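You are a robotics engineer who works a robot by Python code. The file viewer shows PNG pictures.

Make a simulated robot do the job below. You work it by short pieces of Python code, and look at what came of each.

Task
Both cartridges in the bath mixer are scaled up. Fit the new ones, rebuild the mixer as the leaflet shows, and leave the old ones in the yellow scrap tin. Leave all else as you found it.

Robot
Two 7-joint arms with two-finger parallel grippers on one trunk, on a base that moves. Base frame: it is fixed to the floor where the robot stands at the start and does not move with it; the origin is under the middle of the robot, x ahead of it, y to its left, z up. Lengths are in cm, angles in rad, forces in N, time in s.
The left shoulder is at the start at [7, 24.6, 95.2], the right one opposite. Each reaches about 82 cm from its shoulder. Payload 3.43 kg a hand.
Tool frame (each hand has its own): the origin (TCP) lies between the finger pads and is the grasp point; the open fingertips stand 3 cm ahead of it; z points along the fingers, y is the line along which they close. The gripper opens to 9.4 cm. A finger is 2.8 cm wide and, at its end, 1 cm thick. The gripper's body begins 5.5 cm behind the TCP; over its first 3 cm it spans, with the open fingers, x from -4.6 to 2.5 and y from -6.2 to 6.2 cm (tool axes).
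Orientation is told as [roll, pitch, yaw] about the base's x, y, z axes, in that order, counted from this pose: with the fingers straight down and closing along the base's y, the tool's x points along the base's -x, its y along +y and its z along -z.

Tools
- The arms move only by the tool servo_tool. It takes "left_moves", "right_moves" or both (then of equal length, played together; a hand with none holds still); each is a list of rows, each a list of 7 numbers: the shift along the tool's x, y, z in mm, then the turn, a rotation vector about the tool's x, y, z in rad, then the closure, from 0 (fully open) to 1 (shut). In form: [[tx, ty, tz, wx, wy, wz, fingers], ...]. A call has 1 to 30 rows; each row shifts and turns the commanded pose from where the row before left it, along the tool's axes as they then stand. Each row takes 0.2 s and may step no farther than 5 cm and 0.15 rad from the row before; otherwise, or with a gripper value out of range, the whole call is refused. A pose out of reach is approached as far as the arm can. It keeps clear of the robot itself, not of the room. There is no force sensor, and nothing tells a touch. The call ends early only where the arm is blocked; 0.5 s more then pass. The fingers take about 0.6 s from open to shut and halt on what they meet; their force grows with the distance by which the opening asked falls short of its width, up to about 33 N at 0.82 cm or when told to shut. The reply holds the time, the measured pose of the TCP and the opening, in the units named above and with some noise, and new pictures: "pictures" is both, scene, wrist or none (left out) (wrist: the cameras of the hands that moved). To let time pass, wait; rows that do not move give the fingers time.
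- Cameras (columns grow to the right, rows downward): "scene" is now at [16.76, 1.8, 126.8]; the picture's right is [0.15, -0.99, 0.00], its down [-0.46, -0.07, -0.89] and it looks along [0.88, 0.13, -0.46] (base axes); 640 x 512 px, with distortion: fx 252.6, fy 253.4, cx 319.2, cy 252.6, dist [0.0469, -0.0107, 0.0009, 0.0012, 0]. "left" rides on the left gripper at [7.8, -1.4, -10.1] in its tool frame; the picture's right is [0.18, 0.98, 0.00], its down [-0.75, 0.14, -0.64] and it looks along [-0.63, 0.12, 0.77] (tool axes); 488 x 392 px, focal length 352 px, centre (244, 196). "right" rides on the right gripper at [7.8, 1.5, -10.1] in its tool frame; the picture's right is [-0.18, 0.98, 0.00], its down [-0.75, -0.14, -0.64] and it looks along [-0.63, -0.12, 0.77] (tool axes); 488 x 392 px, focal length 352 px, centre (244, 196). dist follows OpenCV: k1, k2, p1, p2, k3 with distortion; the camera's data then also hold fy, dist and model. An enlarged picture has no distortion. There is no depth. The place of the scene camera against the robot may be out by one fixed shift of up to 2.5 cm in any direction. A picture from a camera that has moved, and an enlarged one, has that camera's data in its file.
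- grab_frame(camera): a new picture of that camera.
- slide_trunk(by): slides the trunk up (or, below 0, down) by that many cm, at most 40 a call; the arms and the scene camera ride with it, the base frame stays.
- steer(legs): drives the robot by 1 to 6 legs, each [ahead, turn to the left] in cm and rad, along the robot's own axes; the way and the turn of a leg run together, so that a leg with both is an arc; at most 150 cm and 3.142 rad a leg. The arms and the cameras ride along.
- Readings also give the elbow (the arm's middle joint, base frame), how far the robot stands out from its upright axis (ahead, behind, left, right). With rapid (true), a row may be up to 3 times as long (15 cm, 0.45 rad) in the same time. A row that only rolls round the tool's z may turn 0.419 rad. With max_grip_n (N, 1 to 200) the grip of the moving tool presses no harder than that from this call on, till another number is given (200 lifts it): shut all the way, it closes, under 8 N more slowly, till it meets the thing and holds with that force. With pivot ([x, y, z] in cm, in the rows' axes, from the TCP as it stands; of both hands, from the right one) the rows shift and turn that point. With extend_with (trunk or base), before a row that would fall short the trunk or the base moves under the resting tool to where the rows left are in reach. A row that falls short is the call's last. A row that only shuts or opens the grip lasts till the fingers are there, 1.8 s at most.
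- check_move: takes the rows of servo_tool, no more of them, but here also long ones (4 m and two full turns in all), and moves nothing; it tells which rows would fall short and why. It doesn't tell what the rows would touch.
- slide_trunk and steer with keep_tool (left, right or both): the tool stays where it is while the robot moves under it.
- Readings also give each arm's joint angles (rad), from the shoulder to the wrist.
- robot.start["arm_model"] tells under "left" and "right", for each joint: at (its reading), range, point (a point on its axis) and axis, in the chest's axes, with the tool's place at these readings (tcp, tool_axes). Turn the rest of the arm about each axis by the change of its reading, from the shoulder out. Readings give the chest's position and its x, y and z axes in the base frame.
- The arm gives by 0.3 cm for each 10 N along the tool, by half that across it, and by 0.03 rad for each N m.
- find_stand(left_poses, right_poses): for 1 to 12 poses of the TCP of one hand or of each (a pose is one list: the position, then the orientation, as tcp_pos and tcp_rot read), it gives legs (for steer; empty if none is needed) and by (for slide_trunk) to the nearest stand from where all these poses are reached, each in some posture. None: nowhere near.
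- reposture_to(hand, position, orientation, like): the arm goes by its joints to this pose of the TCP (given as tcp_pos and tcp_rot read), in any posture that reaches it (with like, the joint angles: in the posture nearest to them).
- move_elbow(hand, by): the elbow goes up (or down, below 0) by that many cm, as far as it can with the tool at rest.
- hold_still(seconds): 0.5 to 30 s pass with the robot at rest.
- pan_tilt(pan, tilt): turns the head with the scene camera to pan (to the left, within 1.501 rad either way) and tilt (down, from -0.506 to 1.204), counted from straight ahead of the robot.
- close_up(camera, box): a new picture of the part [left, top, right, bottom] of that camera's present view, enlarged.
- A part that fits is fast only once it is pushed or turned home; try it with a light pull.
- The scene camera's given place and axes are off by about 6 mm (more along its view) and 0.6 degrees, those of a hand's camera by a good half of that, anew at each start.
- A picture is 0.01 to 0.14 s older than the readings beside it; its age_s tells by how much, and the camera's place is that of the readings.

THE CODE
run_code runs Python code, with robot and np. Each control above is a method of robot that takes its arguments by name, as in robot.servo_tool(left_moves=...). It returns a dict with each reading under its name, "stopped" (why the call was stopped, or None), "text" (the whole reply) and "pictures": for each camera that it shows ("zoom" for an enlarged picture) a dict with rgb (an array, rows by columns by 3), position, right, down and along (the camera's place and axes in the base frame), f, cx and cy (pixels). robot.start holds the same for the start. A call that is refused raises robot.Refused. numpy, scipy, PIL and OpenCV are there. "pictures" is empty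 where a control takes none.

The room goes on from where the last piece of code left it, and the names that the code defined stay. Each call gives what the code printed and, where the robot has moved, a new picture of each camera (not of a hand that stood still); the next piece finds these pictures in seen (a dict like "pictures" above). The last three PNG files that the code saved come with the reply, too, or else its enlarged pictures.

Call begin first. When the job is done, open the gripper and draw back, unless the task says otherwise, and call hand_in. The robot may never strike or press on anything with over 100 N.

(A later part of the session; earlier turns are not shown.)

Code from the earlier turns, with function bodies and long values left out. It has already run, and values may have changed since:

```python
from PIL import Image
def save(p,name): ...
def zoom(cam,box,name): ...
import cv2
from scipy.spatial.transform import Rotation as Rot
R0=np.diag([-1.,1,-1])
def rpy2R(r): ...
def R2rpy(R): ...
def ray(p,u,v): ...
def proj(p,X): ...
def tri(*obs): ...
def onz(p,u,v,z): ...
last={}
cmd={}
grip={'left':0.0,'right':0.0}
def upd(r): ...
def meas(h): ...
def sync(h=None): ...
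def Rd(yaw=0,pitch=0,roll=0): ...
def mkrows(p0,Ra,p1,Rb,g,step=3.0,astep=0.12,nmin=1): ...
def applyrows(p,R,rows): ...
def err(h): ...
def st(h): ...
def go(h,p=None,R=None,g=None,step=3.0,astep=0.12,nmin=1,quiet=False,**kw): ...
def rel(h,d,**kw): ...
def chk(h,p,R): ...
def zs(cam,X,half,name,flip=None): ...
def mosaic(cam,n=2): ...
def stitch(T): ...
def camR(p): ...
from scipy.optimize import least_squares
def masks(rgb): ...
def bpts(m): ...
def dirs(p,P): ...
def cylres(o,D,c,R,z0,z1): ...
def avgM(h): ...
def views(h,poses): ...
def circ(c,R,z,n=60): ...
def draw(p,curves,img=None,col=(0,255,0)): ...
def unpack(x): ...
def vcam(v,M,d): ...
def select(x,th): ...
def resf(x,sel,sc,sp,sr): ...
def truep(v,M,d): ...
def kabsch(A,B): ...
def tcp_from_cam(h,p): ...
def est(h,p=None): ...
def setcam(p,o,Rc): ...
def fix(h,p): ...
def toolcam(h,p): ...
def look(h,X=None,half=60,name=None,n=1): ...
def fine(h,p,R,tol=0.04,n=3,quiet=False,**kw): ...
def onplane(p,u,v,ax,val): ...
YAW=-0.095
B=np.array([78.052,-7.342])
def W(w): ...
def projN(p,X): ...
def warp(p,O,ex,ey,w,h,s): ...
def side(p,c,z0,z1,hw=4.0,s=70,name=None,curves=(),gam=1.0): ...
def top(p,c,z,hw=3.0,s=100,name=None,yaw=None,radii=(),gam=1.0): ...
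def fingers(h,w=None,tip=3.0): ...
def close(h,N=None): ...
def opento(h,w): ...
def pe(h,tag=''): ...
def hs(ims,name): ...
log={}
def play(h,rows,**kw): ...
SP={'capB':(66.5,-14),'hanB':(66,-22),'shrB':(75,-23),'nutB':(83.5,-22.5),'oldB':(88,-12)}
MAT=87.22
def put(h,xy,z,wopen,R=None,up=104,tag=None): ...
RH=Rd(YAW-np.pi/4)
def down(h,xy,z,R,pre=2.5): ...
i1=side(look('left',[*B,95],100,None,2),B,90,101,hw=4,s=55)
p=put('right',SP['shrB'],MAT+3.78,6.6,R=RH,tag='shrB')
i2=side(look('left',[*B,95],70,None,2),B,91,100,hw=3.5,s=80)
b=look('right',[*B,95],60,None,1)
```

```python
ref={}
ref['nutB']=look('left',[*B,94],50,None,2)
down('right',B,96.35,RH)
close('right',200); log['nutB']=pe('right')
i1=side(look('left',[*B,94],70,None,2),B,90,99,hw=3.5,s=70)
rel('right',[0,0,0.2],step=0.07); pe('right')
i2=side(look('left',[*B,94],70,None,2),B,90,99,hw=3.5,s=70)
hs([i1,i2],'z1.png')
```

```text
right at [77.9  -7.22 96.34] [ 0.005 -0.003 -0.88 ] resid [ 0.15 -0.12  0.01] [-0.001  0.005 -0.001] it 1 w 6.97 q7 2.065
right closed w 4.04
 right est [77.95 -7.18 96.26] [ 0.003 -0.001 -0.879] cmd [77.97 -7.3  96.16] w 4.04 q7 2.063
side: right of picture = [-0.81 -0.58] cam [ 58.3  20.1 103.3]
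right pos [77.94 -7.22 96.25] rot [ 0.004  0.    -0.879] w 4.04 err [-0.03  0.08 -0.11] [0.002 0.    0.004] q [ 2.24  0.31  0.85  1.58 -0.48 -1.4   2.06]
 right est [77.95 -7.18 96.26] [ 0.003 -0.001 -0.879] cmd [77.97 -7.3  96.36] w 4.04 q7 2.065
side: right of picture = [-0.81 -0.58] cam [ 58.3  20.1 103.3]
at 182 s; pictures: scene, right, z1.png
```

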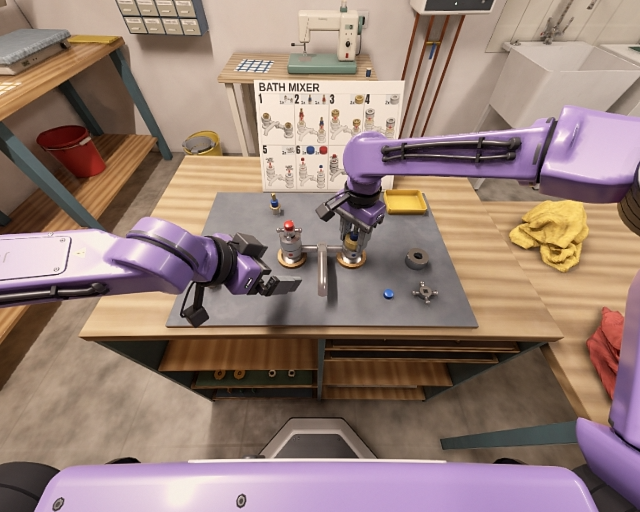

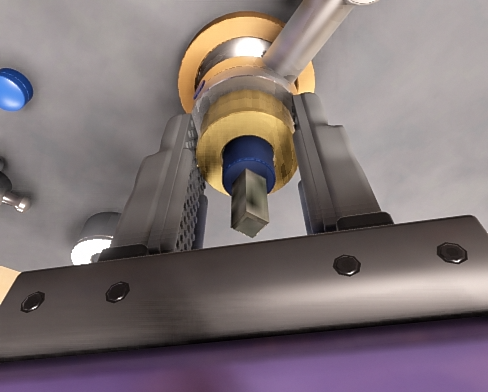

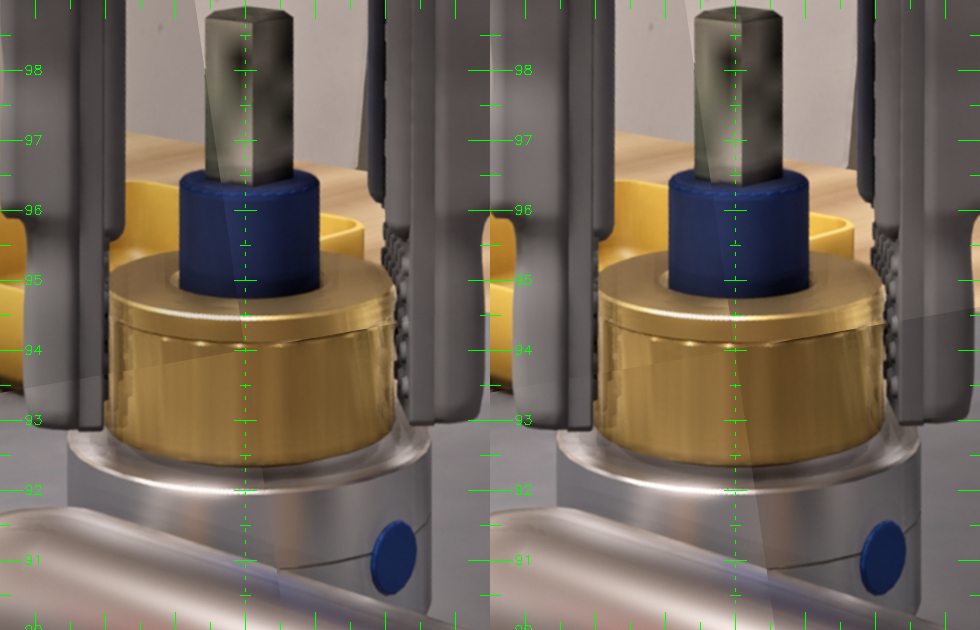

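```python
def turn(h,ang,dz=0.0,astep=0.12,g=None):
    n=int(np.ceil(abs(ang)/astep-1e-9)); g=grip[h] if g is None else g
    rows=[];p,R=cmd[h]
    for i in range(n):
        R2=Rot.from_rotvec([0,0,ang/n]).as_matrix()@R; p2=p+np.array([0,0,dz/n])
        rows+=mkrows(p,R,p2,R2,g,step=5,astep=1); p,R=p2,R2
    return play(h,rows)
def yawerr(h): return float(err(h)[1][2])
rel('right',[0,0,-0.15],step=0.1,quiet=True)
for k in range(3):
    turn('right',0.2,astep=0.07); pe('right'); print(err('right'))
i2=side(look('left',[*B,94],70,None,2),B,90,99,hw=3.5,s=70)
hs([i1,i2],'z1.png')
```

```text
right est [77.89 -7.2  96.26] [ 0.004 -0.002 -0.69 ] cmd [77.97 -7.3  96.21] w 4.04 q7 1.913
(array([-0.057,  0.046,  0.049]), array([ 0.002, -0.001, -0.008]))
 right est [77.81 -7.27 96.32] [ 0.002 -0.001 -0.489] cmd [77.97 -7.3  96.21] w 4.04 q7 1.737
(array([-0.137,  0.056,  0.079]), array([ 0.001,  0.001, -0.006]))
 right est [77.77 -7.25 96.34] [ 0.004 -0.003 -0.283] cmd [77.97 -7.3  96.21] w 4.04 q7 1.569
(array([-0.157,  0.016,  0.079]), array([ 0.001, -0.001, -0.   ]))
side: right of picture = [-0.81 -0.59] cam [ 58.2  20.1 103.3]
at 185 s; pictures: scene, right, z1.png
```

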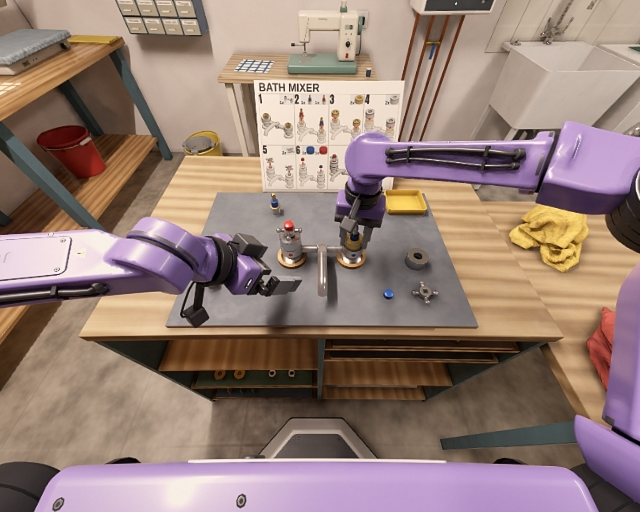

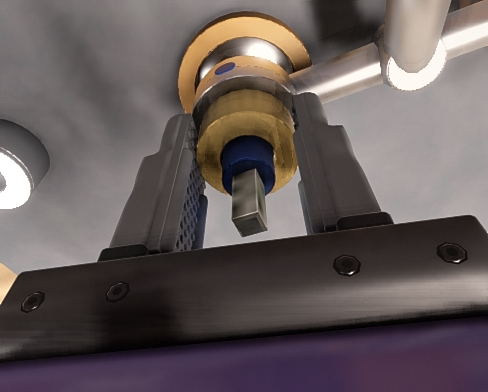

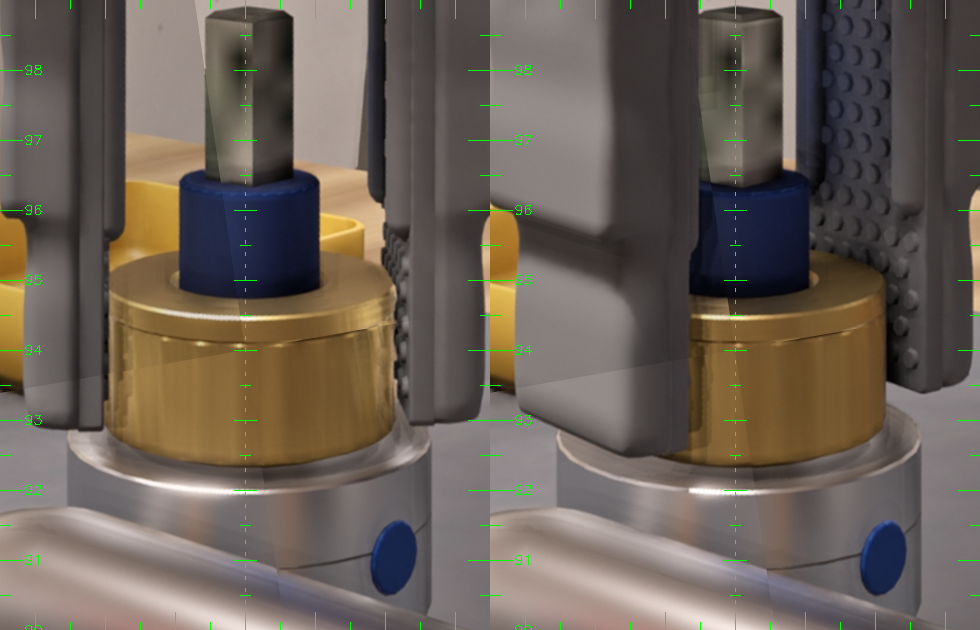

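```python
def inhand(h,zt,hw=3.0,s=100,radii=(),half=80,gam=1.0):
    # top view in tool frame of plane z_tool=zt ; picture up = tool -x , picture left = tool +y
    t,R=est(h); p=look(h,t+R[:,2]*zt,half,None,2); q=toolcam(h,p)
    # mirror into a pseudo base frame (tool pointing down, yaw 0)
    q=setcam(q,R0@q['position'],R0@camR(q))
    return top(q,(0,0),-zt,hw=hw,s=s,yaw=0,radii=radii,gam=gam),q
i1,q=inhand('right',1.3,hw=2.6,s=100,radii=[2.1,1.1])
i2=top(q,(0,0),-(96.3-98.85),hw=2.6,s=100,yaw=0)
i3=top(q,(0,0),-(96.3-96.42),hw=2.6,s=100,yaw=0,radii=[1.0])
hs([i1,i3,i2],'z1.png')
```

```text
at 185 s; pictures: z1.png
```

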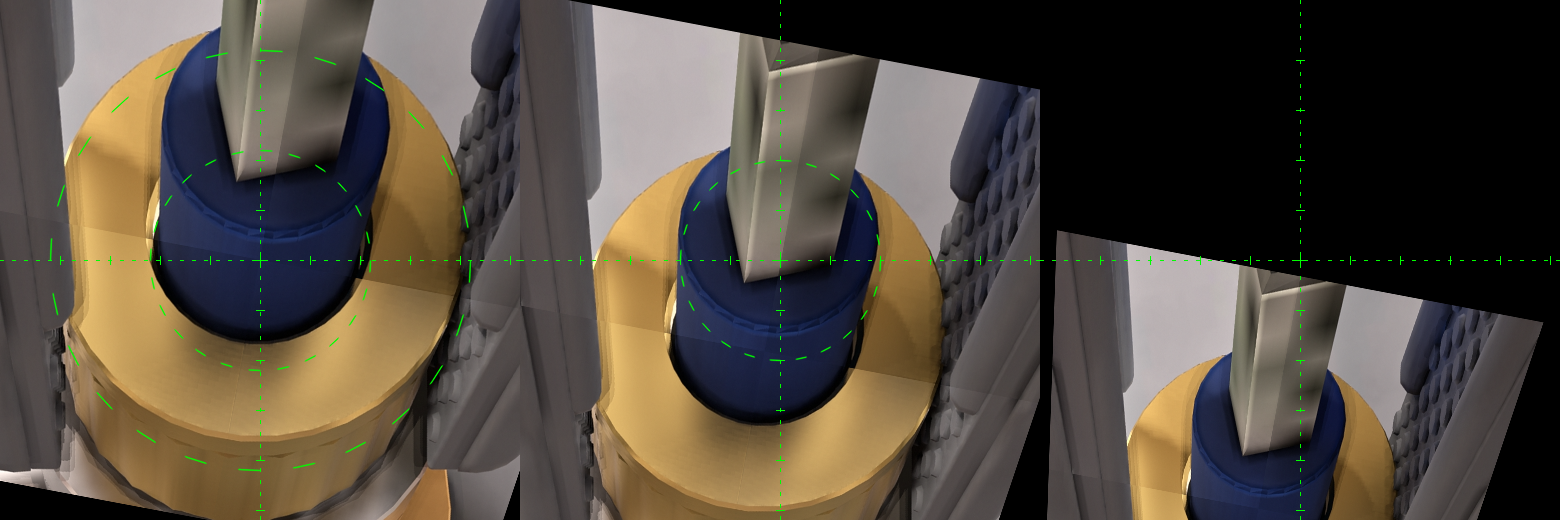

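```python
def fitcirc(p,c0,z,R,rng=0.45,arc=None,sign=0,free_r=False):
    # circle of radius R in plane z; best radial gradient; arc=(centre angle, half width) rel. to direction toward the camera
    s=100; hw=R+rng+0.3; w=int(2*hw*s)
    img=warp(p,np.array([c0[0],c0[1],z]),np.array([1.,0,0]),np.array([0,1.,0]),w,w,s).astype(np.float32)
    img=cv2.GaussianBlur(np.log(img+15),(0,0),1.5)
    gx=cv2.Sobel(img,cv2.CV_32F,1,0,ksize=3); gy=cv2.Sobel(img,cv2.CV_32F,0,1,ksize=3)
    d=p['position'][:2]-np.array(c0[:2]); a0=np.arctan2(d[1],d[0])
    arc=arc or (0,np.pi); A=a0+arc[0]+np.linspace(-arc[1],arc[1],120); ca,sa=np.cos(A),np.sin(A)
    def score(DX,DY,RR):
        X=(w/2-0.5+s*(DX[:,None]+RR*ca)).astype(np.float32); Y=(w/2-0.5+s*(DY[:,None]+RR*sa)).astype(np.float32)
        g=cv2.remap(gx,X,Y,cv2.INTER_LINEAR)*ca[None,:,None]+cv2.remap(gy,X,Y,cv2.INTER_LINEAR)*sa[None,:,None]
        m=np.linalg.norm(g,axis=2) if sign==0 else np.clip(sign*g.sum(2),0,None)
        return np.sqrt(np.minimum(m,1.5)).mean(1)
    k=np.arange(-rng,rng+1e-6,0.01); DX,DY=[a.ravel() for a in np.meshgrid(k,k)]
    best=None
    for RR in ([R] if not free_r else np.arange(R-0.1,R+0.101,0.01)):
        sc=score(DX,DY,RR); i=sc.argmax()
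        if best is None or sc[i]>best[0]: best=(sc[i],np.array(c0[:2])+[DX[i],DY[i]],RR)
    return best[1],best[2],best[0]
def locate(p,kind,c0,R,z0,z1,freez=False):
    P=bpts(masks(p['rgb'])[kind]); D=dirs(p,P)@camR(p).T; o=p['position']; x=np.array([c0[0],c0[1],0.0])
    for th in (0.5,0.25,0.1,0.05):
        r=cylres(o,D,x[:2],R,z0+x[2],z1+x[2]); Ds=D[np.abs(r)<th]; Ds=Ds[::max(1,len(Ds)//600)]
        x=least_squares(lambda x:np.r_[cylres(o,Ds,x[:2],R,z0+x[2],z1+x[2]),x[2]*(0.01 if freez else 100)],x,loss='cauchy',f_scale=th/4).x
    return x if freez else x[:2]
opento('right',6.0)
for k in range(4):
    p=look('right',[*B,95.5],80,None,1); t,R=p['tcp']
    c=locate(p,'blue',B,1.0,95.0,96.4); c2=fitcirc(p,B,95.0,2.06,arc=(0,1.2))
    print('tcp',t.round(2),'collar',c.round(3),'nut',c2[0].round(3),'offset',(c-t[:2]).round(3))
    if k<3: rel('right',[*(c-t[:2]),0],nmin=2,quiet=True)
Image.fromarray(draw(p,[circ(c,1,96.4),circ(c,1,95),circ(c2[0],2.06,95)])).save('z1.png')
```

```text
tcp [77.8  -7.29 96.42] collar [78.029 -7.343] nut [78.012 -7.342] offset [ 0.226 -0.056]
tcp [77.98 -7.3  96.39] collar [78.033 -7.348] nut [78.012 -7.342] offset [ 0.051 -0.045]
tcp [78.1  -7.38 96.3 ] collar [77.984 -7.352] nut [78.002 -7.372] offset [-0.117  0.031]
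tcp [77.99 -7.34 96.43] collar [77.988 -7.336] nut [77.972 -7.342] offset [-0.002  0.004]
at 188 s; pictures: scene, right, z1.png
```

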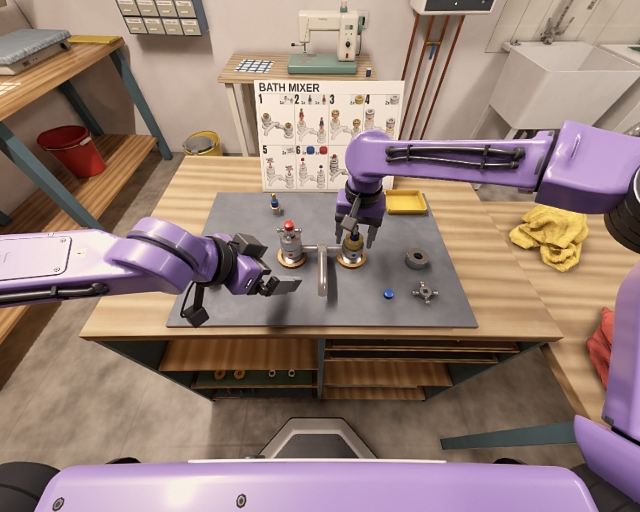

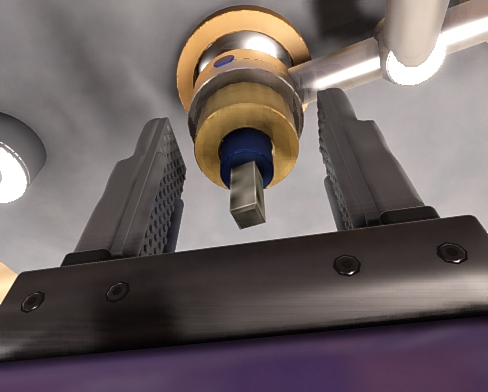

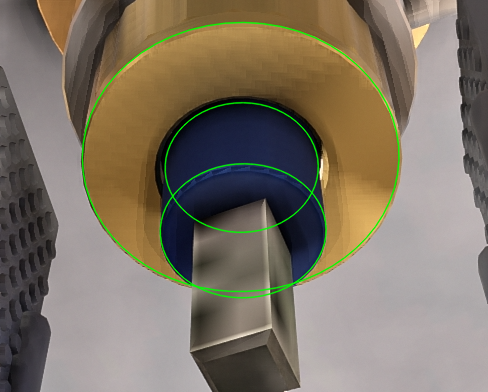

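```python
close('right',200); pe('right')
nut_turn={'B':0.6}
for k in range(5):
    turn('right',0.5,dz=0.02,astep=0.125); pe('right'); print('   ',err('right')); nut_turn['B']+=0.5
i2=side(look('left',[*B,94],70,None,2),B,90,99,hw=3.5,s=70)
i1=side(ref['nutB'],B,90,99,hw=3.5,s=70)
hs([i1,i2],'z1.png')
```

```text
right closed w 3.99
 right est [78.01 -7.39 96.47] [ 0.    -0.001 -0.281] cmd [78.13 -7.37 96.21] w 3.99 q7 1.56
 right est [78.05 -7.42 96.46] [ 0.003 -0.001  0.219] cmd [78.13 -7.37 96.23] w 3.99 q7 1.124
    (array([-0.107, -0.123,  0.239]), array([-0.001,  0.002,  0.001]))
 right est [78.05 -7.44 96.41] [ 0.002 -0.001  0.717] cmd [78.13 -7.37 96.25] w 3.99 q7 0.689
    (array([-0.047, -0.133,  0.139]), array([-0.001, -0.001, -0.   ]))
 right est [77.99 -7.46 96.44] [ 0.001 -0.003  1.215] cmd [78.13 -7.37 96.27] w 3.99 q7 0.255
    (array([-0.047, -0.123,  0.129]), array([ 0.   , -0.002, -0.002]))
 right est [78.01 -7.45 96.44] [ 0.001 -0.001  1.715] cmd [78.13 -7.37 96.29] w 3.99 q7 -0.195
    (array([-0.047, -0.123,  0.119]), array([ 0.   , -0.002, -0.002]))
 right est [78.09 -7.42 96.45] [ 0.    -0.001  2.217] cmd [78.13 -7.37 96.31] w 3.99 q7 -0.641
    (array([-0.057, -0.123,  0.109]), array([ 0.002, -0.002, -0.   ]))
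side: right of picture = [-0.81 -0.59] cam [ 58.2  20.1 103.3]
side: right of picture = [-0.81 -0.59] cam [ 58.2  20.1 103.3]
at 196 s; pictures: scene, right, z1.png
```

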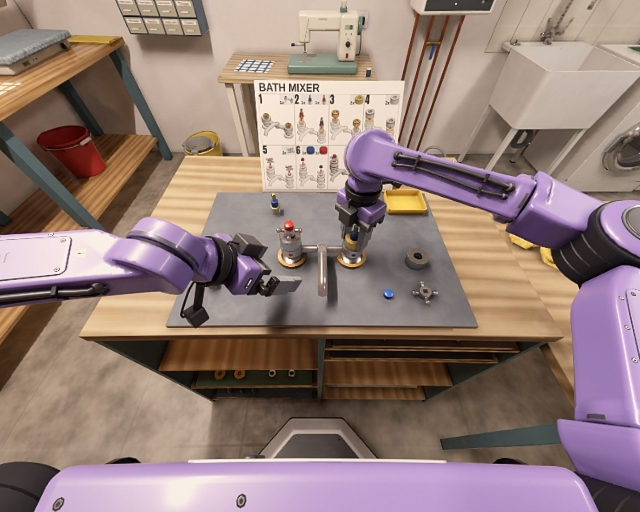

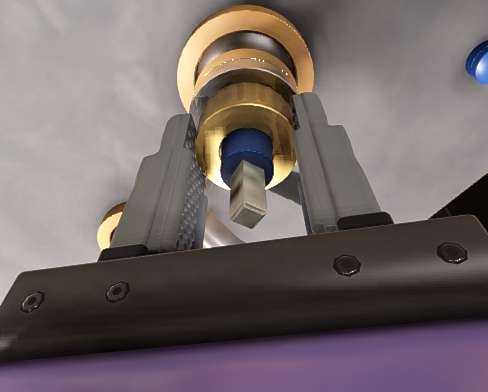

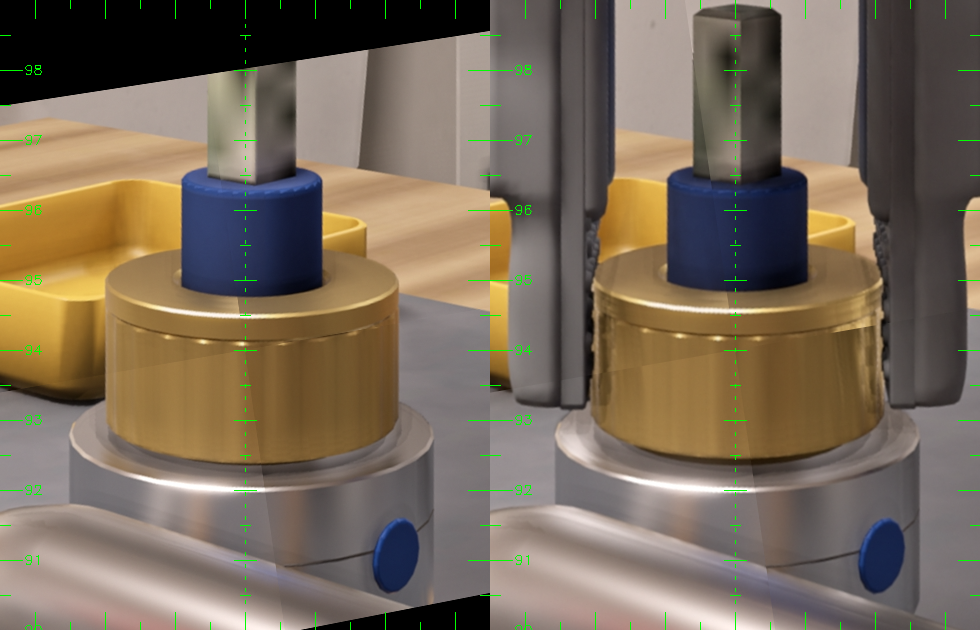

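```python
for k in range(2):
    turn('right',1.15,dz=0.05,astep=0.15); pe('right'); nut_turn['B']+=1.15
t0,_=est('right')
rel('right',[0,0,0.25],step=0.08,quiet=True); t1,_=pe('right'); print('rise',t1[2]-t0[2],nut_turn)
i2=side(look('left',[*B,94],70,None,2),B,90,99,hw=3.5,s=70)
hs([i1,i2],'z1.png')
```

```text
right est [78.08 -7.47 96.49] [ 0.001 -0.001 -2.917] cmd [78.13 -7.37 96.36] w 3.99 q7 -1.667
 right est [78.1  -7.42 96.42] [ 0.    -0.002 -1.765] cmd [78.13 -7.37 96.41] w 3.99 q7 -2.681
 right est [78.09 -7.42 96.42] [ 0.    -0.003 -1.767] cmd [78.13 -7.37 96.66] w 3.99 q7 -2.677
rise -1.0237021072612151e-05 {'B': 5.4}
side: right of picture = [-0.81 -0.58] cam [ 58.4  20.1 103.2]
at 201 s; pictures: scene, right, z1.png
```

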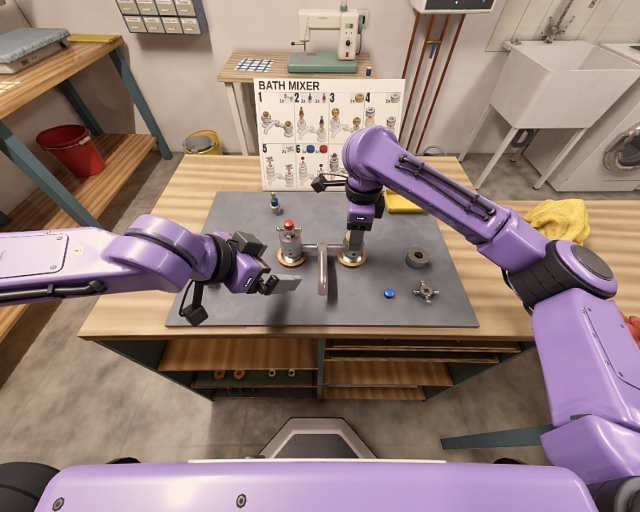

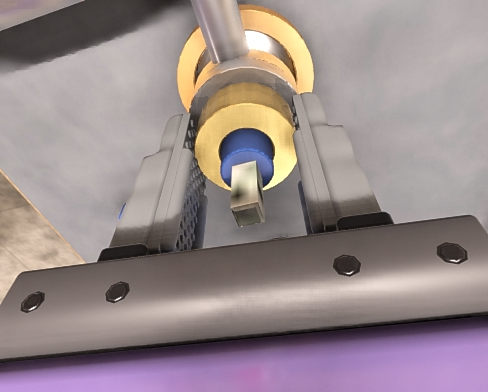

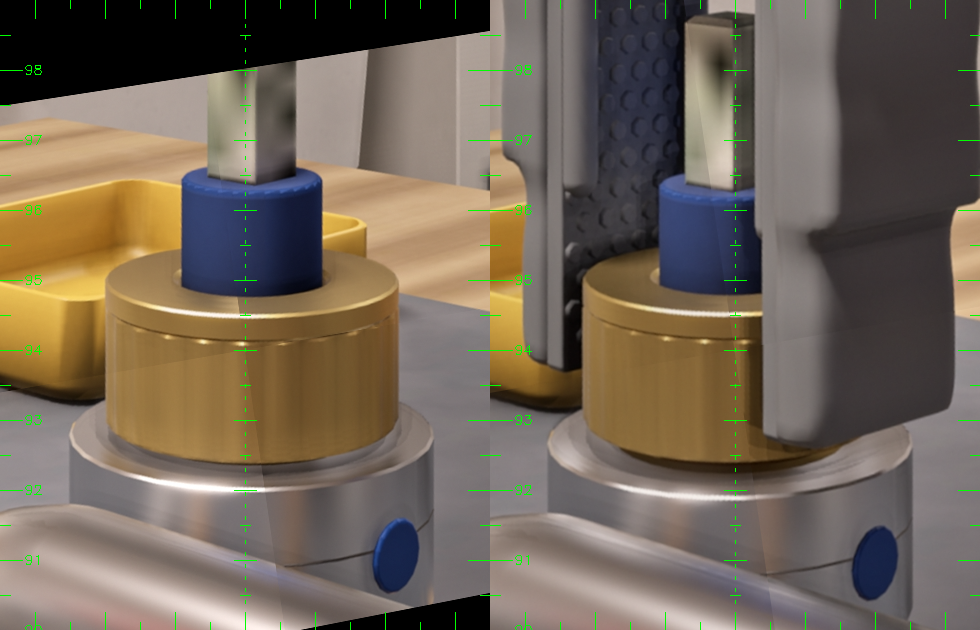

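```python
print('elbow',last['right_elbow'])
def centre(h,c0,kind,zt,n=4,tol=0.035,zc=(95.0,96.4)):
    for k in range(n+1):
        p=look(h,[*c0,95.5],80,None,1); t,R=p['tcp']
        c=locate(p,kind,c0,1.0,*zc); e=np.r_[c-t[:2],zt-t[2]]
        if (np.abs(e[:2]).max()<tol and abs(e[2])<0.12) or k==n or np.abs(e).max()>0.7: break
        tilt=Rot.from_rotvec(np.cross(R[:,2],[0,0,-1])).as_matrix()
        go(h,cmd[h][0]+e*(1 if k==0 else 0.7),tilt@cmd[h][1],nmin=2,quiet=True)
    print('centre',h,'tcp',t.round(2),R2rpy(R).round(3),'axis',c.round(2),'off',e.round(2),'it',k)
    return c
rel('right',[0,0,-0.22],step=0.1,quiet=True)
opento('right',6.0)
turn('right',-5.6,astep=0.3); pe('right'); print('elbow',last['right_elbow'])
centre('right',B,'blue',96.5)
def pulltest(h,d=0.25):
    t0,_=est(h); rel(h,[0,0,d],step=0.09,quiet=True); t1,_=est(h); r=t1[2]-t0[2]
    print('   pull: rise %.2f'%r)
    if r<0.5*d: rel(h,[0,0,-d],step=0.13,quiet=True); return False
    return True
close('right',200)
for k in range(5):
    turn('right',1.1,dz=0.03,astep=0.15); nut_turn['B']+=1.1; pe('right',str(round(nut_turn['B'],1)))
    if pulltest('right'): break
i2=side(look('left',[*B,94],70,None,2),B,90,99,hw=3.5,s=70)
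hs([i1,i2],'z1.png')
```

```text
elbow [57.31, -32.17, 106.62]
 right est [77.94 -7.35 96.55] [ 0.006 -0.001 -1.086] cmd [78.13 -7.37 96.44] w 6.04 q7 2.236
elbow [53.35, -27.7, 126.99]
centre right tcp [78.15 -7.5  96.57] [-0.003  0.001 -1.084] axis [78.15 -7.5 ] off [-0.01  0.01 -0.07] it 1
right closed w 4.12
6.5 right est [78.13 -7.36 96.57] [-0.005 -0.001  0.018] cmd [78.22 -7.47 96.42] w 4.12 q7 1.307
   pull: rise 0.00
7.6 right est [78.06 -7.32 96.51] [-0.005 -0.001  1.119] cmd [78.22 -7.47 96.45] w 4.12 q7 0.342
   pull: rise 0.00
8.7 right est [77.95 -7.4  96.54] [-0.005 -0.003  2.215] cmd [78.22 -7.47 96.48] w 4.12 q7 -0.642
   pull: rise 0.05
9.8 right est [77.94 -7.5  96.58] [-0.007 -0.001 -2.969] cmd [78.22 -7.47 96.51] w 4.12 q7 -1.635
   pull: rise -0.00
10.9 right est [78.17 -7.5  96.63] [-0.005 -0.001 -1.868] cmd [78.22 -7.47 96.54] w 4.12 q7 -2.611
   pull: rise 0.00
side: right of picture = [-0.81 -0.58] cam [ 58.3  20.1 103.3]
at 226 s; pictures: scene, right, z1.png
```

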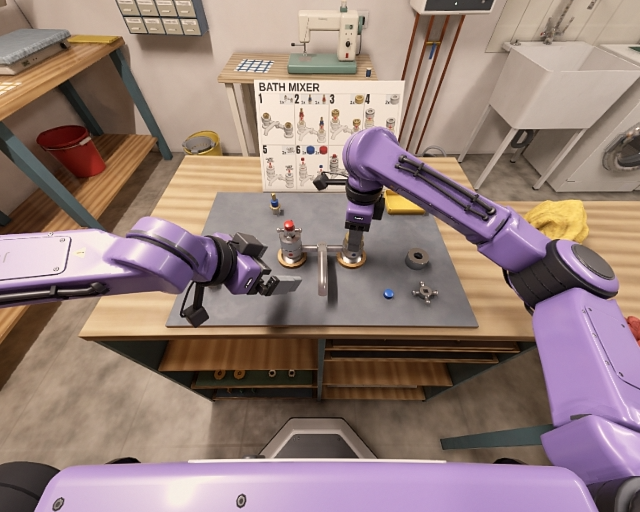

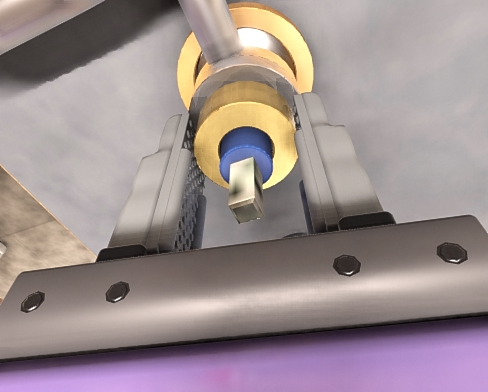

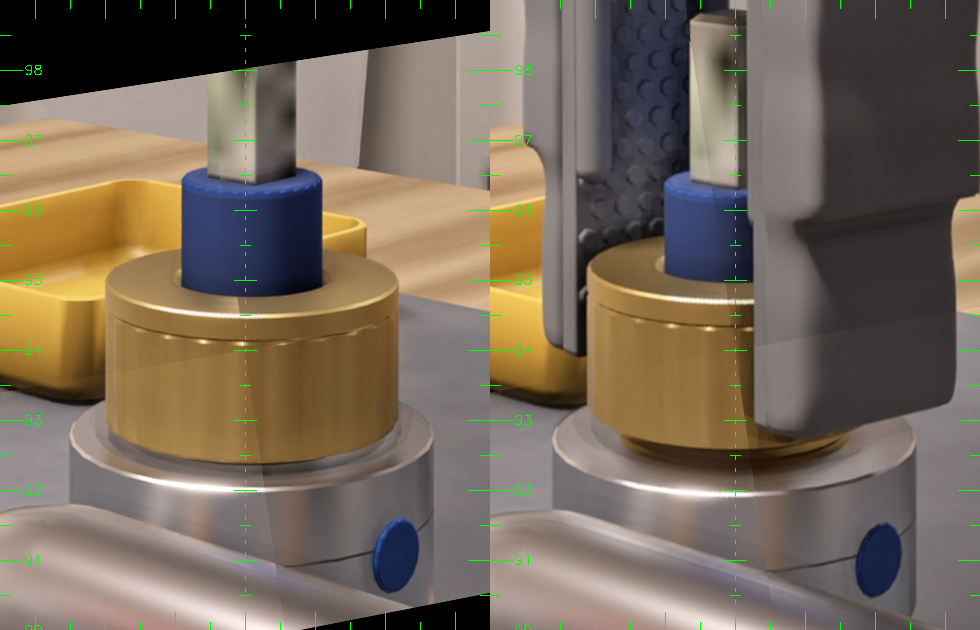

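```python
def unscrew_pass(h,c0,kind,key,zt,back=5.5,n=5):
    opento(h,6.0)
    turn(h,-back,astep=0.3)
    centre(h,c0,kind,zt)
    close(h,200)
    for k in range(n):
        turn(h,back/n,dz=0.025*back/n,astep=0.15); nut_turn[key]+=back/n; pe(h,str(round(nut_turn[key],1)))
        if pulltest(h): return True
    return False
free=unscrew_pass('right',B,'blue','B',96.65)
i2=side(look('left',[*B,94],70,None,2),B,90,99,hw=3.5,s=70)
hs([i1,i2],'z1.png')
```

```text
centre right tcp [78.08 -7.47 96.65] [ 0.001  0.006 -1.088] axis [78.11 -7.49] off [ 0.03 -0.02  0.  ] it 1
right closed w 4.13
12.0 right est [78.15 -7.42 96.75] [0.002 0.003 0.013] cmd [78.27 -7.45 96.74] w 4.13 q7 1.299
   pull: rise -0.00
13.1 right est [78.11 -7.43 96.75] [0.002 0.005 1.117] cmd [78.27 -7.45 96.77] w 4.13 q7 0.342
   pull: rise -0.00
14.2 right est [78.07 -7.39 96.79] [-0.     0.001  2.216] cmd [78.27 -7.45 96.8 ] w 4.13 q7 -0.646
   pull: rise 0.00
15.3 right est [78.07 -7.37 96.84] [-0.001  0.    -2.967] cmd [78.27 -7.45 96.83] w 4.12 q7 -1.627
   pull: rise 0.00
16.4 right est [78.11 -7.42 96.83] [ 0.001  0.005 -1.868] cmd [78.27 -7.45 96.85] w 4.12 q7 -2.595
   pull: rise 0.00
side: right of picture = [-0.81 -0.58] cam [ 58.2  20.2 103.3]
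at 250 s; pictures: scene, z1.png
```

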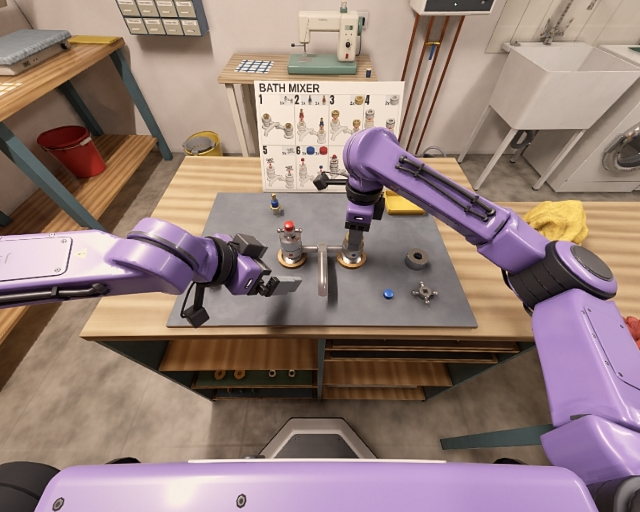

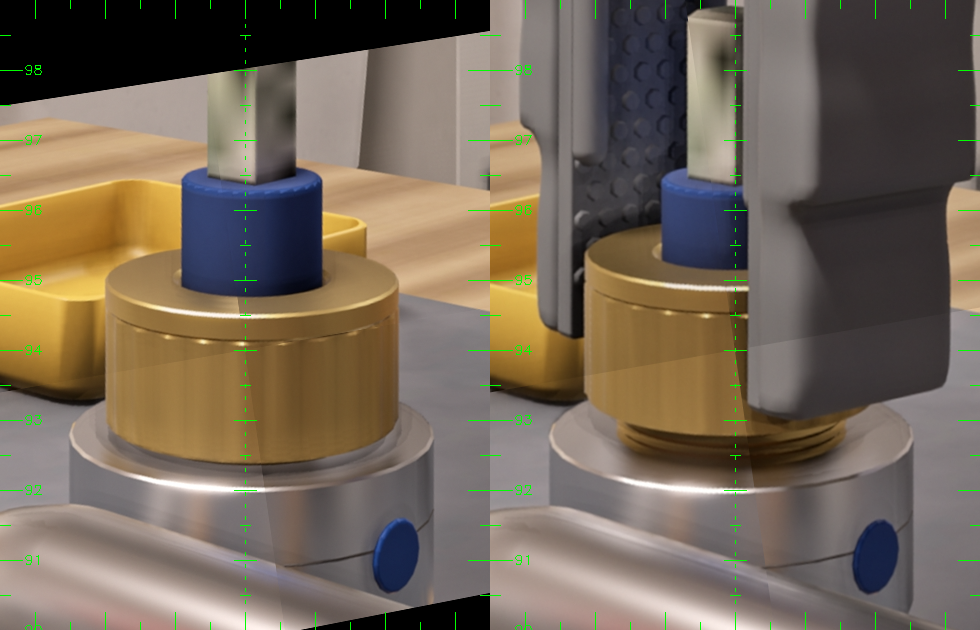

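```python
for j in range(2):
    free=unscrew_pass('right',B,'blue','B',96.4+0.024*nut_turn['B'])
    if free: break
i2=side(look('left',[*B,94],70,None,2),B,90,99,hw=3.5,s=70)
hs([i1,i2],'z1.png')
```

```text
centre right tcp [78.17 -7.51 96.75] [-0.004  0.003 -1.086] axis [78.15 -7.49] off [-0.02  0.02  0.04] it 3
right closed w 4.12
17.5 right est [78.29 -7.35 96.76] [-0.003 -0.001  0.019] cmd [78.29 -7.5  97.01] w 4.12 q7 1.3
   pull: rise 0.00
18.6 right est [78.17 -7.27 96.76] [-0.003 -0.     1.117] cmd [78.29 -7.5  97.03] w 4.12 q7 0.337
   pull: rise 0.00
19.7 right est [78.02 -7.34 96.8 ] [ 0.002 -0.008  2.219] cmd [78.29 -7.5  97.06] w 4.12 q7 -0.649
   pull: rise 0.19
side: right of picture = [-0.81 -0.58] cam [ 58.3  20.1 103.3]
at 269 s; pictures: scene, right, z1.png
```

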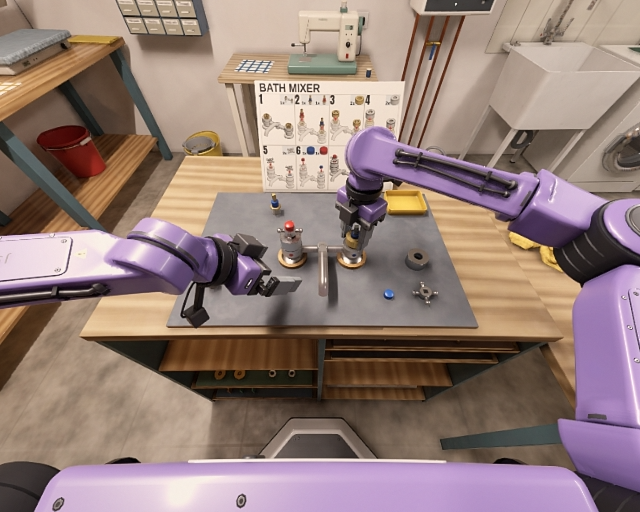

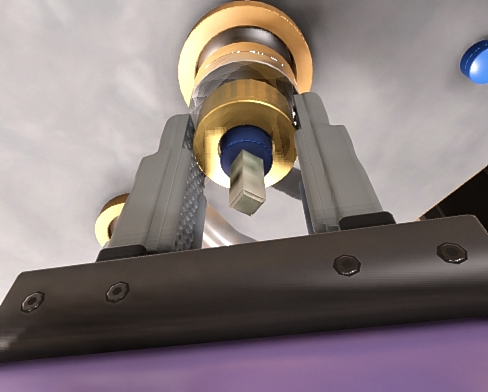

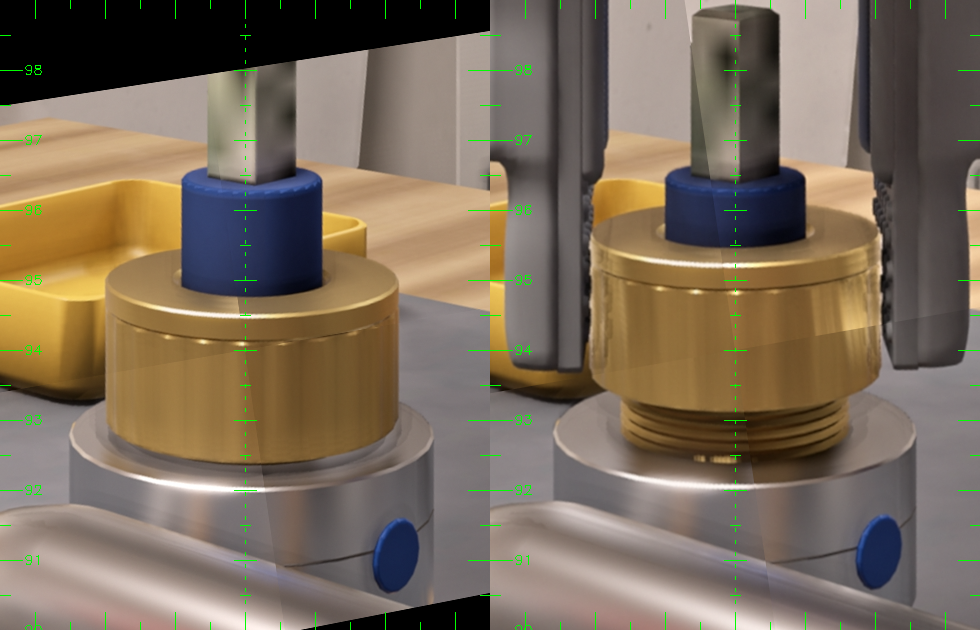

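```python
log['nutB_free']=pe('right')
t,_=est('right'); rel('right',[78.1-t[0],-7.42-t[1],0.6],step=0.15,quiet=True)
rel('right',[0,0,1.2],step=0.3,quiet=True); pe('right')
i2=side(look('left',[*B,95],70,None,2),B,91,100,hw=3.5,s=70)
rel('right',[0,0,5],step=0.8,quiet=True); pe('right')
i3=side(look('left',[*B,96],90,None,2),B,91,103,hw=3.5,s=70)
hs([i2,i3],'z1.png')
```

```text
right est [78.04 -7.5  96.99] [ 0.    -0.005  2.22 ] cmd [78.29 -7.5  97.31] w 4.12 q7 -0.649
 right est [78.17 -7.52 98.97] [ 0.    -0.001  2.215] cmd [78.35 -7.42 99.11] w 4.12 q7 -0.627
side: right of picture = [-0.81 -0.58] cam [ 58.3  20.1 103.2]
 right est [ 78.31  -7.43 103.7 ] [ 0.002 -0.002  2.214] cmd [ 78.35  -7.42 104.11] w 4.12 q7 -0.592
side: right of picture = [-0.81 -0.58] cam [ 58.3  20.1 103.2]
at 273 s; pictures: scene, right, z1.png
```

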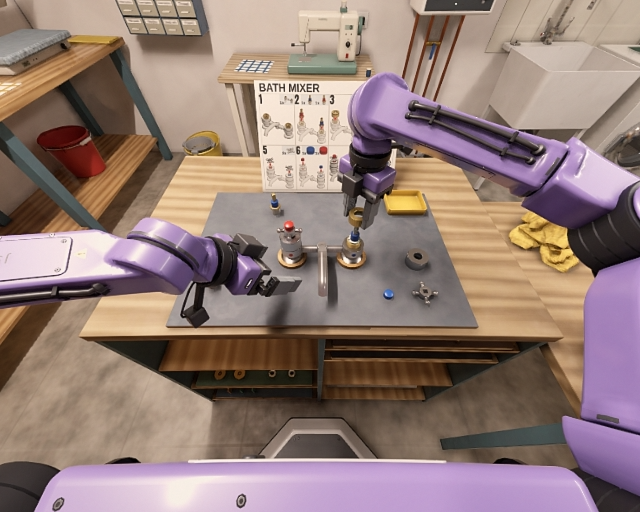

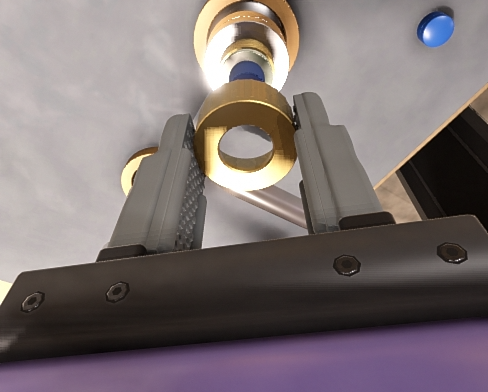

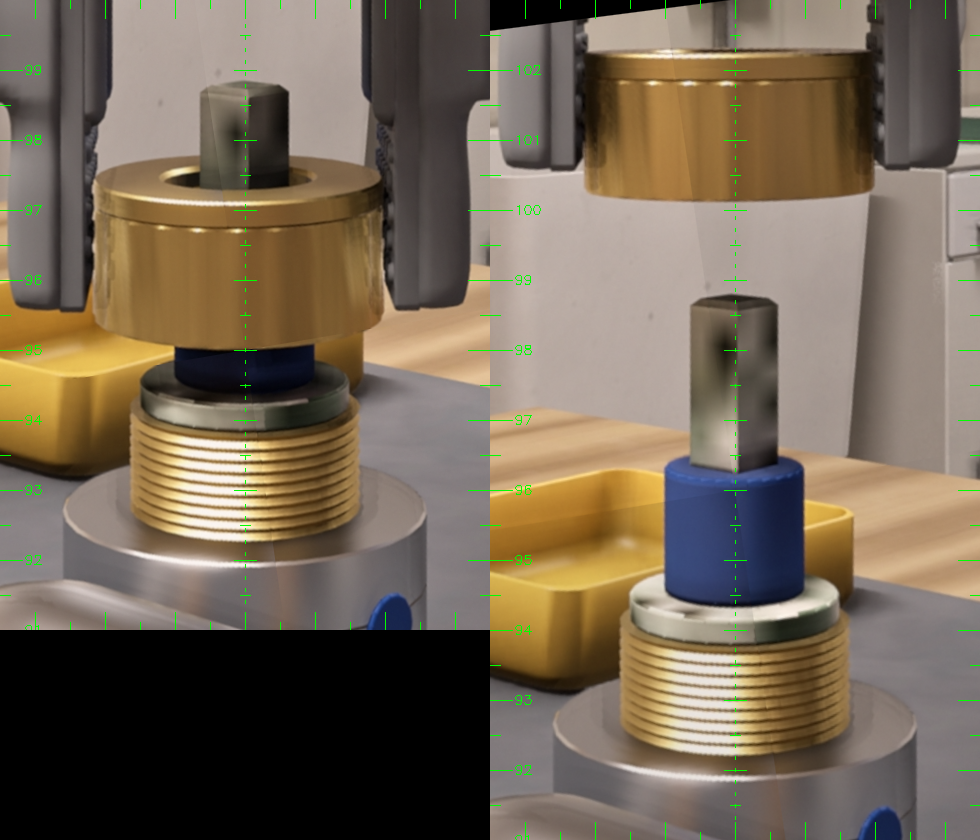

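```python
ref['cartB']=look('left',[*B,95.5],60,None,2)
rel('right',[0,0,1.5],quiet=True)
turn('right',-2.31,astep=0.2)
go('right',[*SP['nutB'],105],Rd(YAW),quiet=True)
p=put('right',SP['nutB'],MAT+3.38,6.0,R=Rd(YAW),tag='nutB')
go('right',[*B,105],Rd(YAW),g=W(5.0))
b=look('right',[*B,96],70,None,2)
i1=top(b,B,98.85,hw=2,s=120); i2=top(b,B,94.6,hw=2,s=120,radii=[1.5])
hs([p['rgb'],i1,i2],'z1.png')
```

```text
put right est [ 83.68 -22.49  90.55] [ 0.001  0.003 -0.089] cmd [ 83.68 -22.49  90.8 ] w 4.12 q7 0.979
right pos [ 77.8   -7.51 104.73] rot [-0.001 -0.001 -0.097] w 5.02 err [-0.25 -0.17 -0.27] [-0.001 -0.001 -0.002] q [ 2.33  0.34  0.95  1.5  -0.34 -1.65  1.35]
at 288 s; pictures: scene, right, z1.png
```

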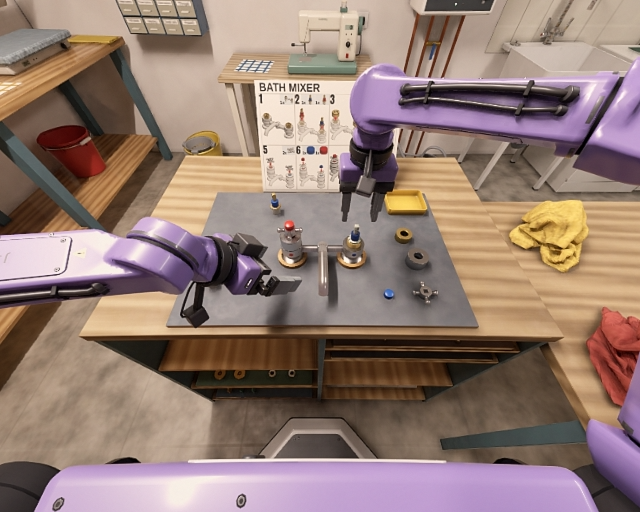

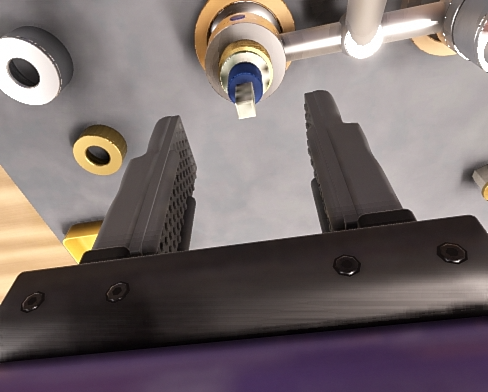

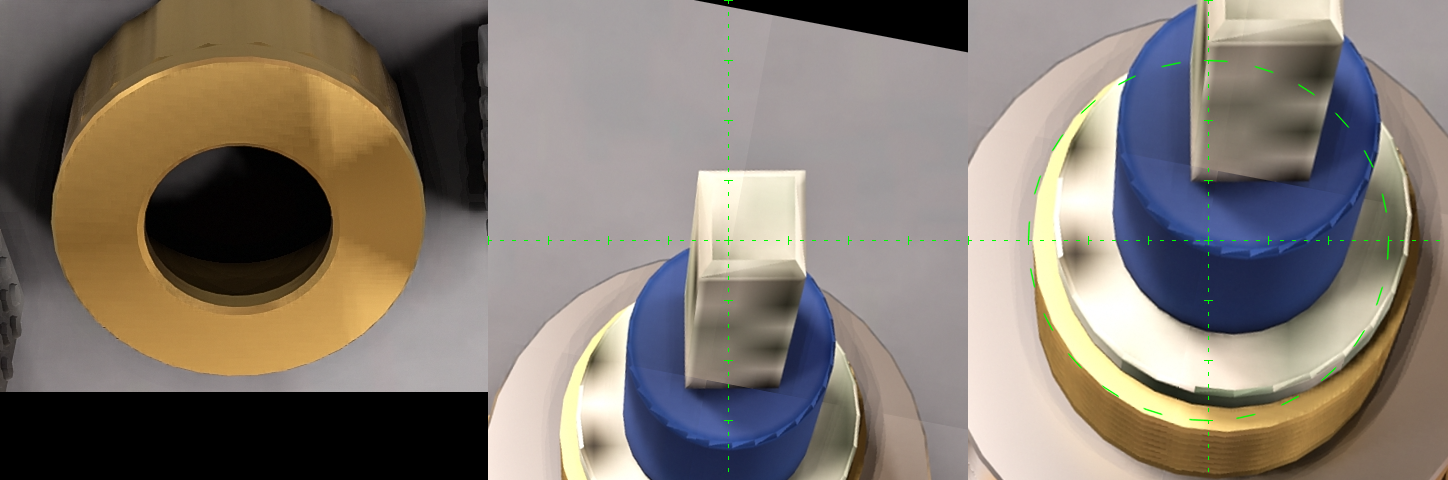

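```python
go('right',g=W(3.2),quiet=True)
B0=B.copy(); B=np.array([78.15,-7.52])
down('right',B,99.65,Rd(YAW))
c=centre('right',B,'blue',99.65,zc=(94.6,96.4))
close('right',25); log['oldB']=pe('right')
i1=side(look('left',[*B,95],70,None,2),B,90,99,hw=3.5,s=70)
rel('right',[0,0,0.3],step=0.1,quiet=True); pe('right')
i2=side(look('left',[*B,95],70,None,2),B,90,99,hw=3.5,s=70)
hs([i1,i2],'z1.png')
```

```text
right at [78.08 -7.54 99.63] [ 0.     0.007 -0.089] resid [0.07 0.02 0.02] [-0.001 -0.007 -0.006] it 1 w 3.2 q7 1.316
centre right tcp [78.3  -7.45 99.65] [ 0.    -0.001 -0.09 ] axis [78.24 -7.47] off [-0.07 -0.02  0.  ] it 4
right closed w 0.78
 right est [78.27 -7.47 99.67] [-0.    0.   -0.09] cmd [78.37 -7.48 99.83] w 0.78 q7 1.312
side: right of picture = [-0.81 -0.58] cam [ 58.3  20.1 103.2]
 right est [78.3  -7.48 99.89] [ 0.     0.002 -0.089] cmd [ 78.37  -7.48 100.13] w 0.78 q7 1.312
side: right of picture = [-0.81 -0.58] cam [ 58.3  20.1 103.2]
at 298 s; pictures: scene, right, z1.png
```

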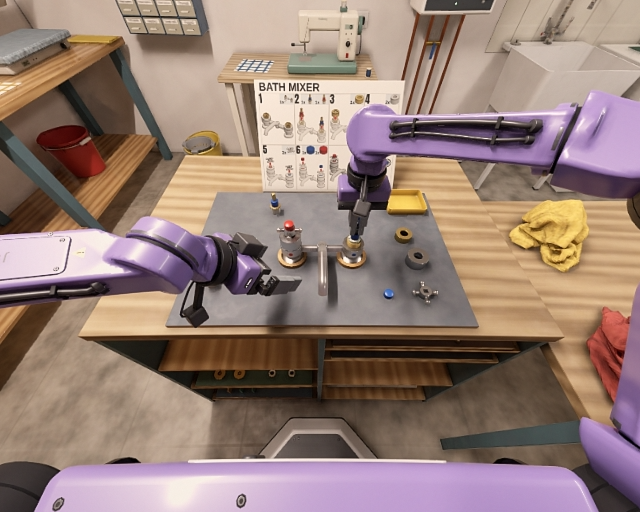

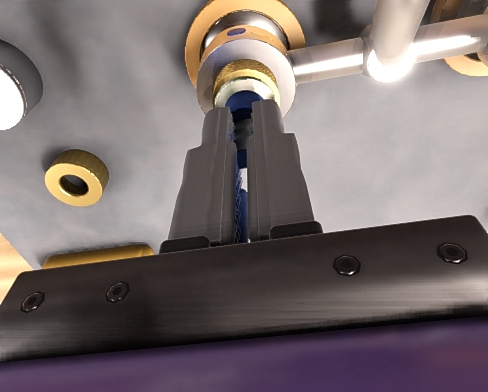

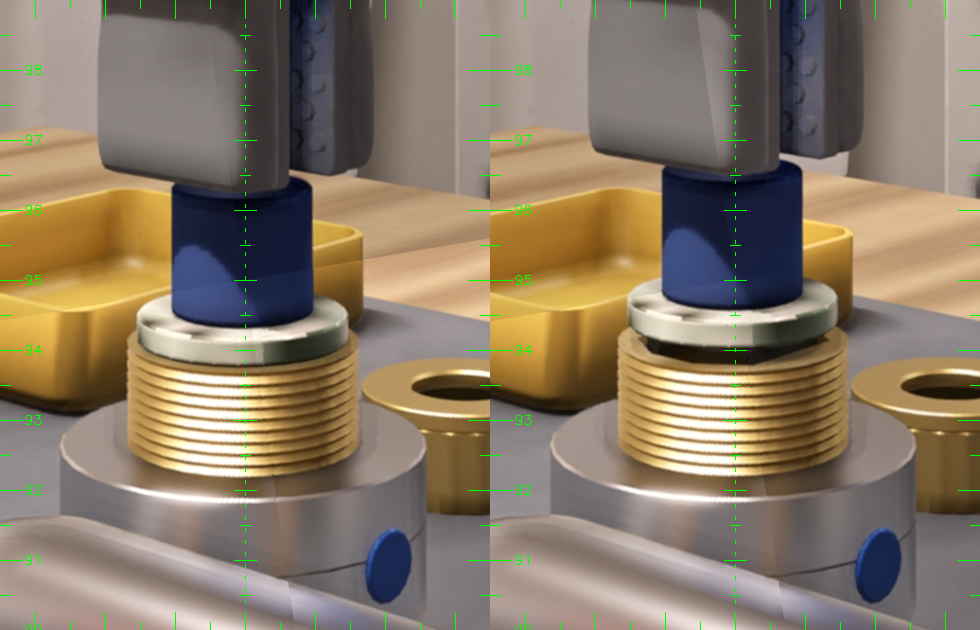

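```python
rel('right',[0,0,2.7],step=0.25,quiet=True); pe('right')
rel('right',[0,0,1.5],step=0.5,quiet=True); t,R=pe('right')
i2=side(look('left',[*B,97],90,None,2),B,92,102,hw=3.5,s=70,gam=0.7)
hs([i2],'z1.png')
```

```text
right est [ 78.27  -7.43 102.64] [ 0.     0.001 -0.09 ] cmd [ 78.37  -7.48 102.83] w 0.78 q7 1.328
 right est [ 78.23  -7.42 104.15] [-0.    -0.001 -0.09 ] cmd [ 78.37  -7.48 104.33] w 0.78 q7 1.33
side: right of picture = [-0.81 -0.58] cam [ 58.3  20.1 103.2]
at 301 s; pictures: scene, right, z1.png
```

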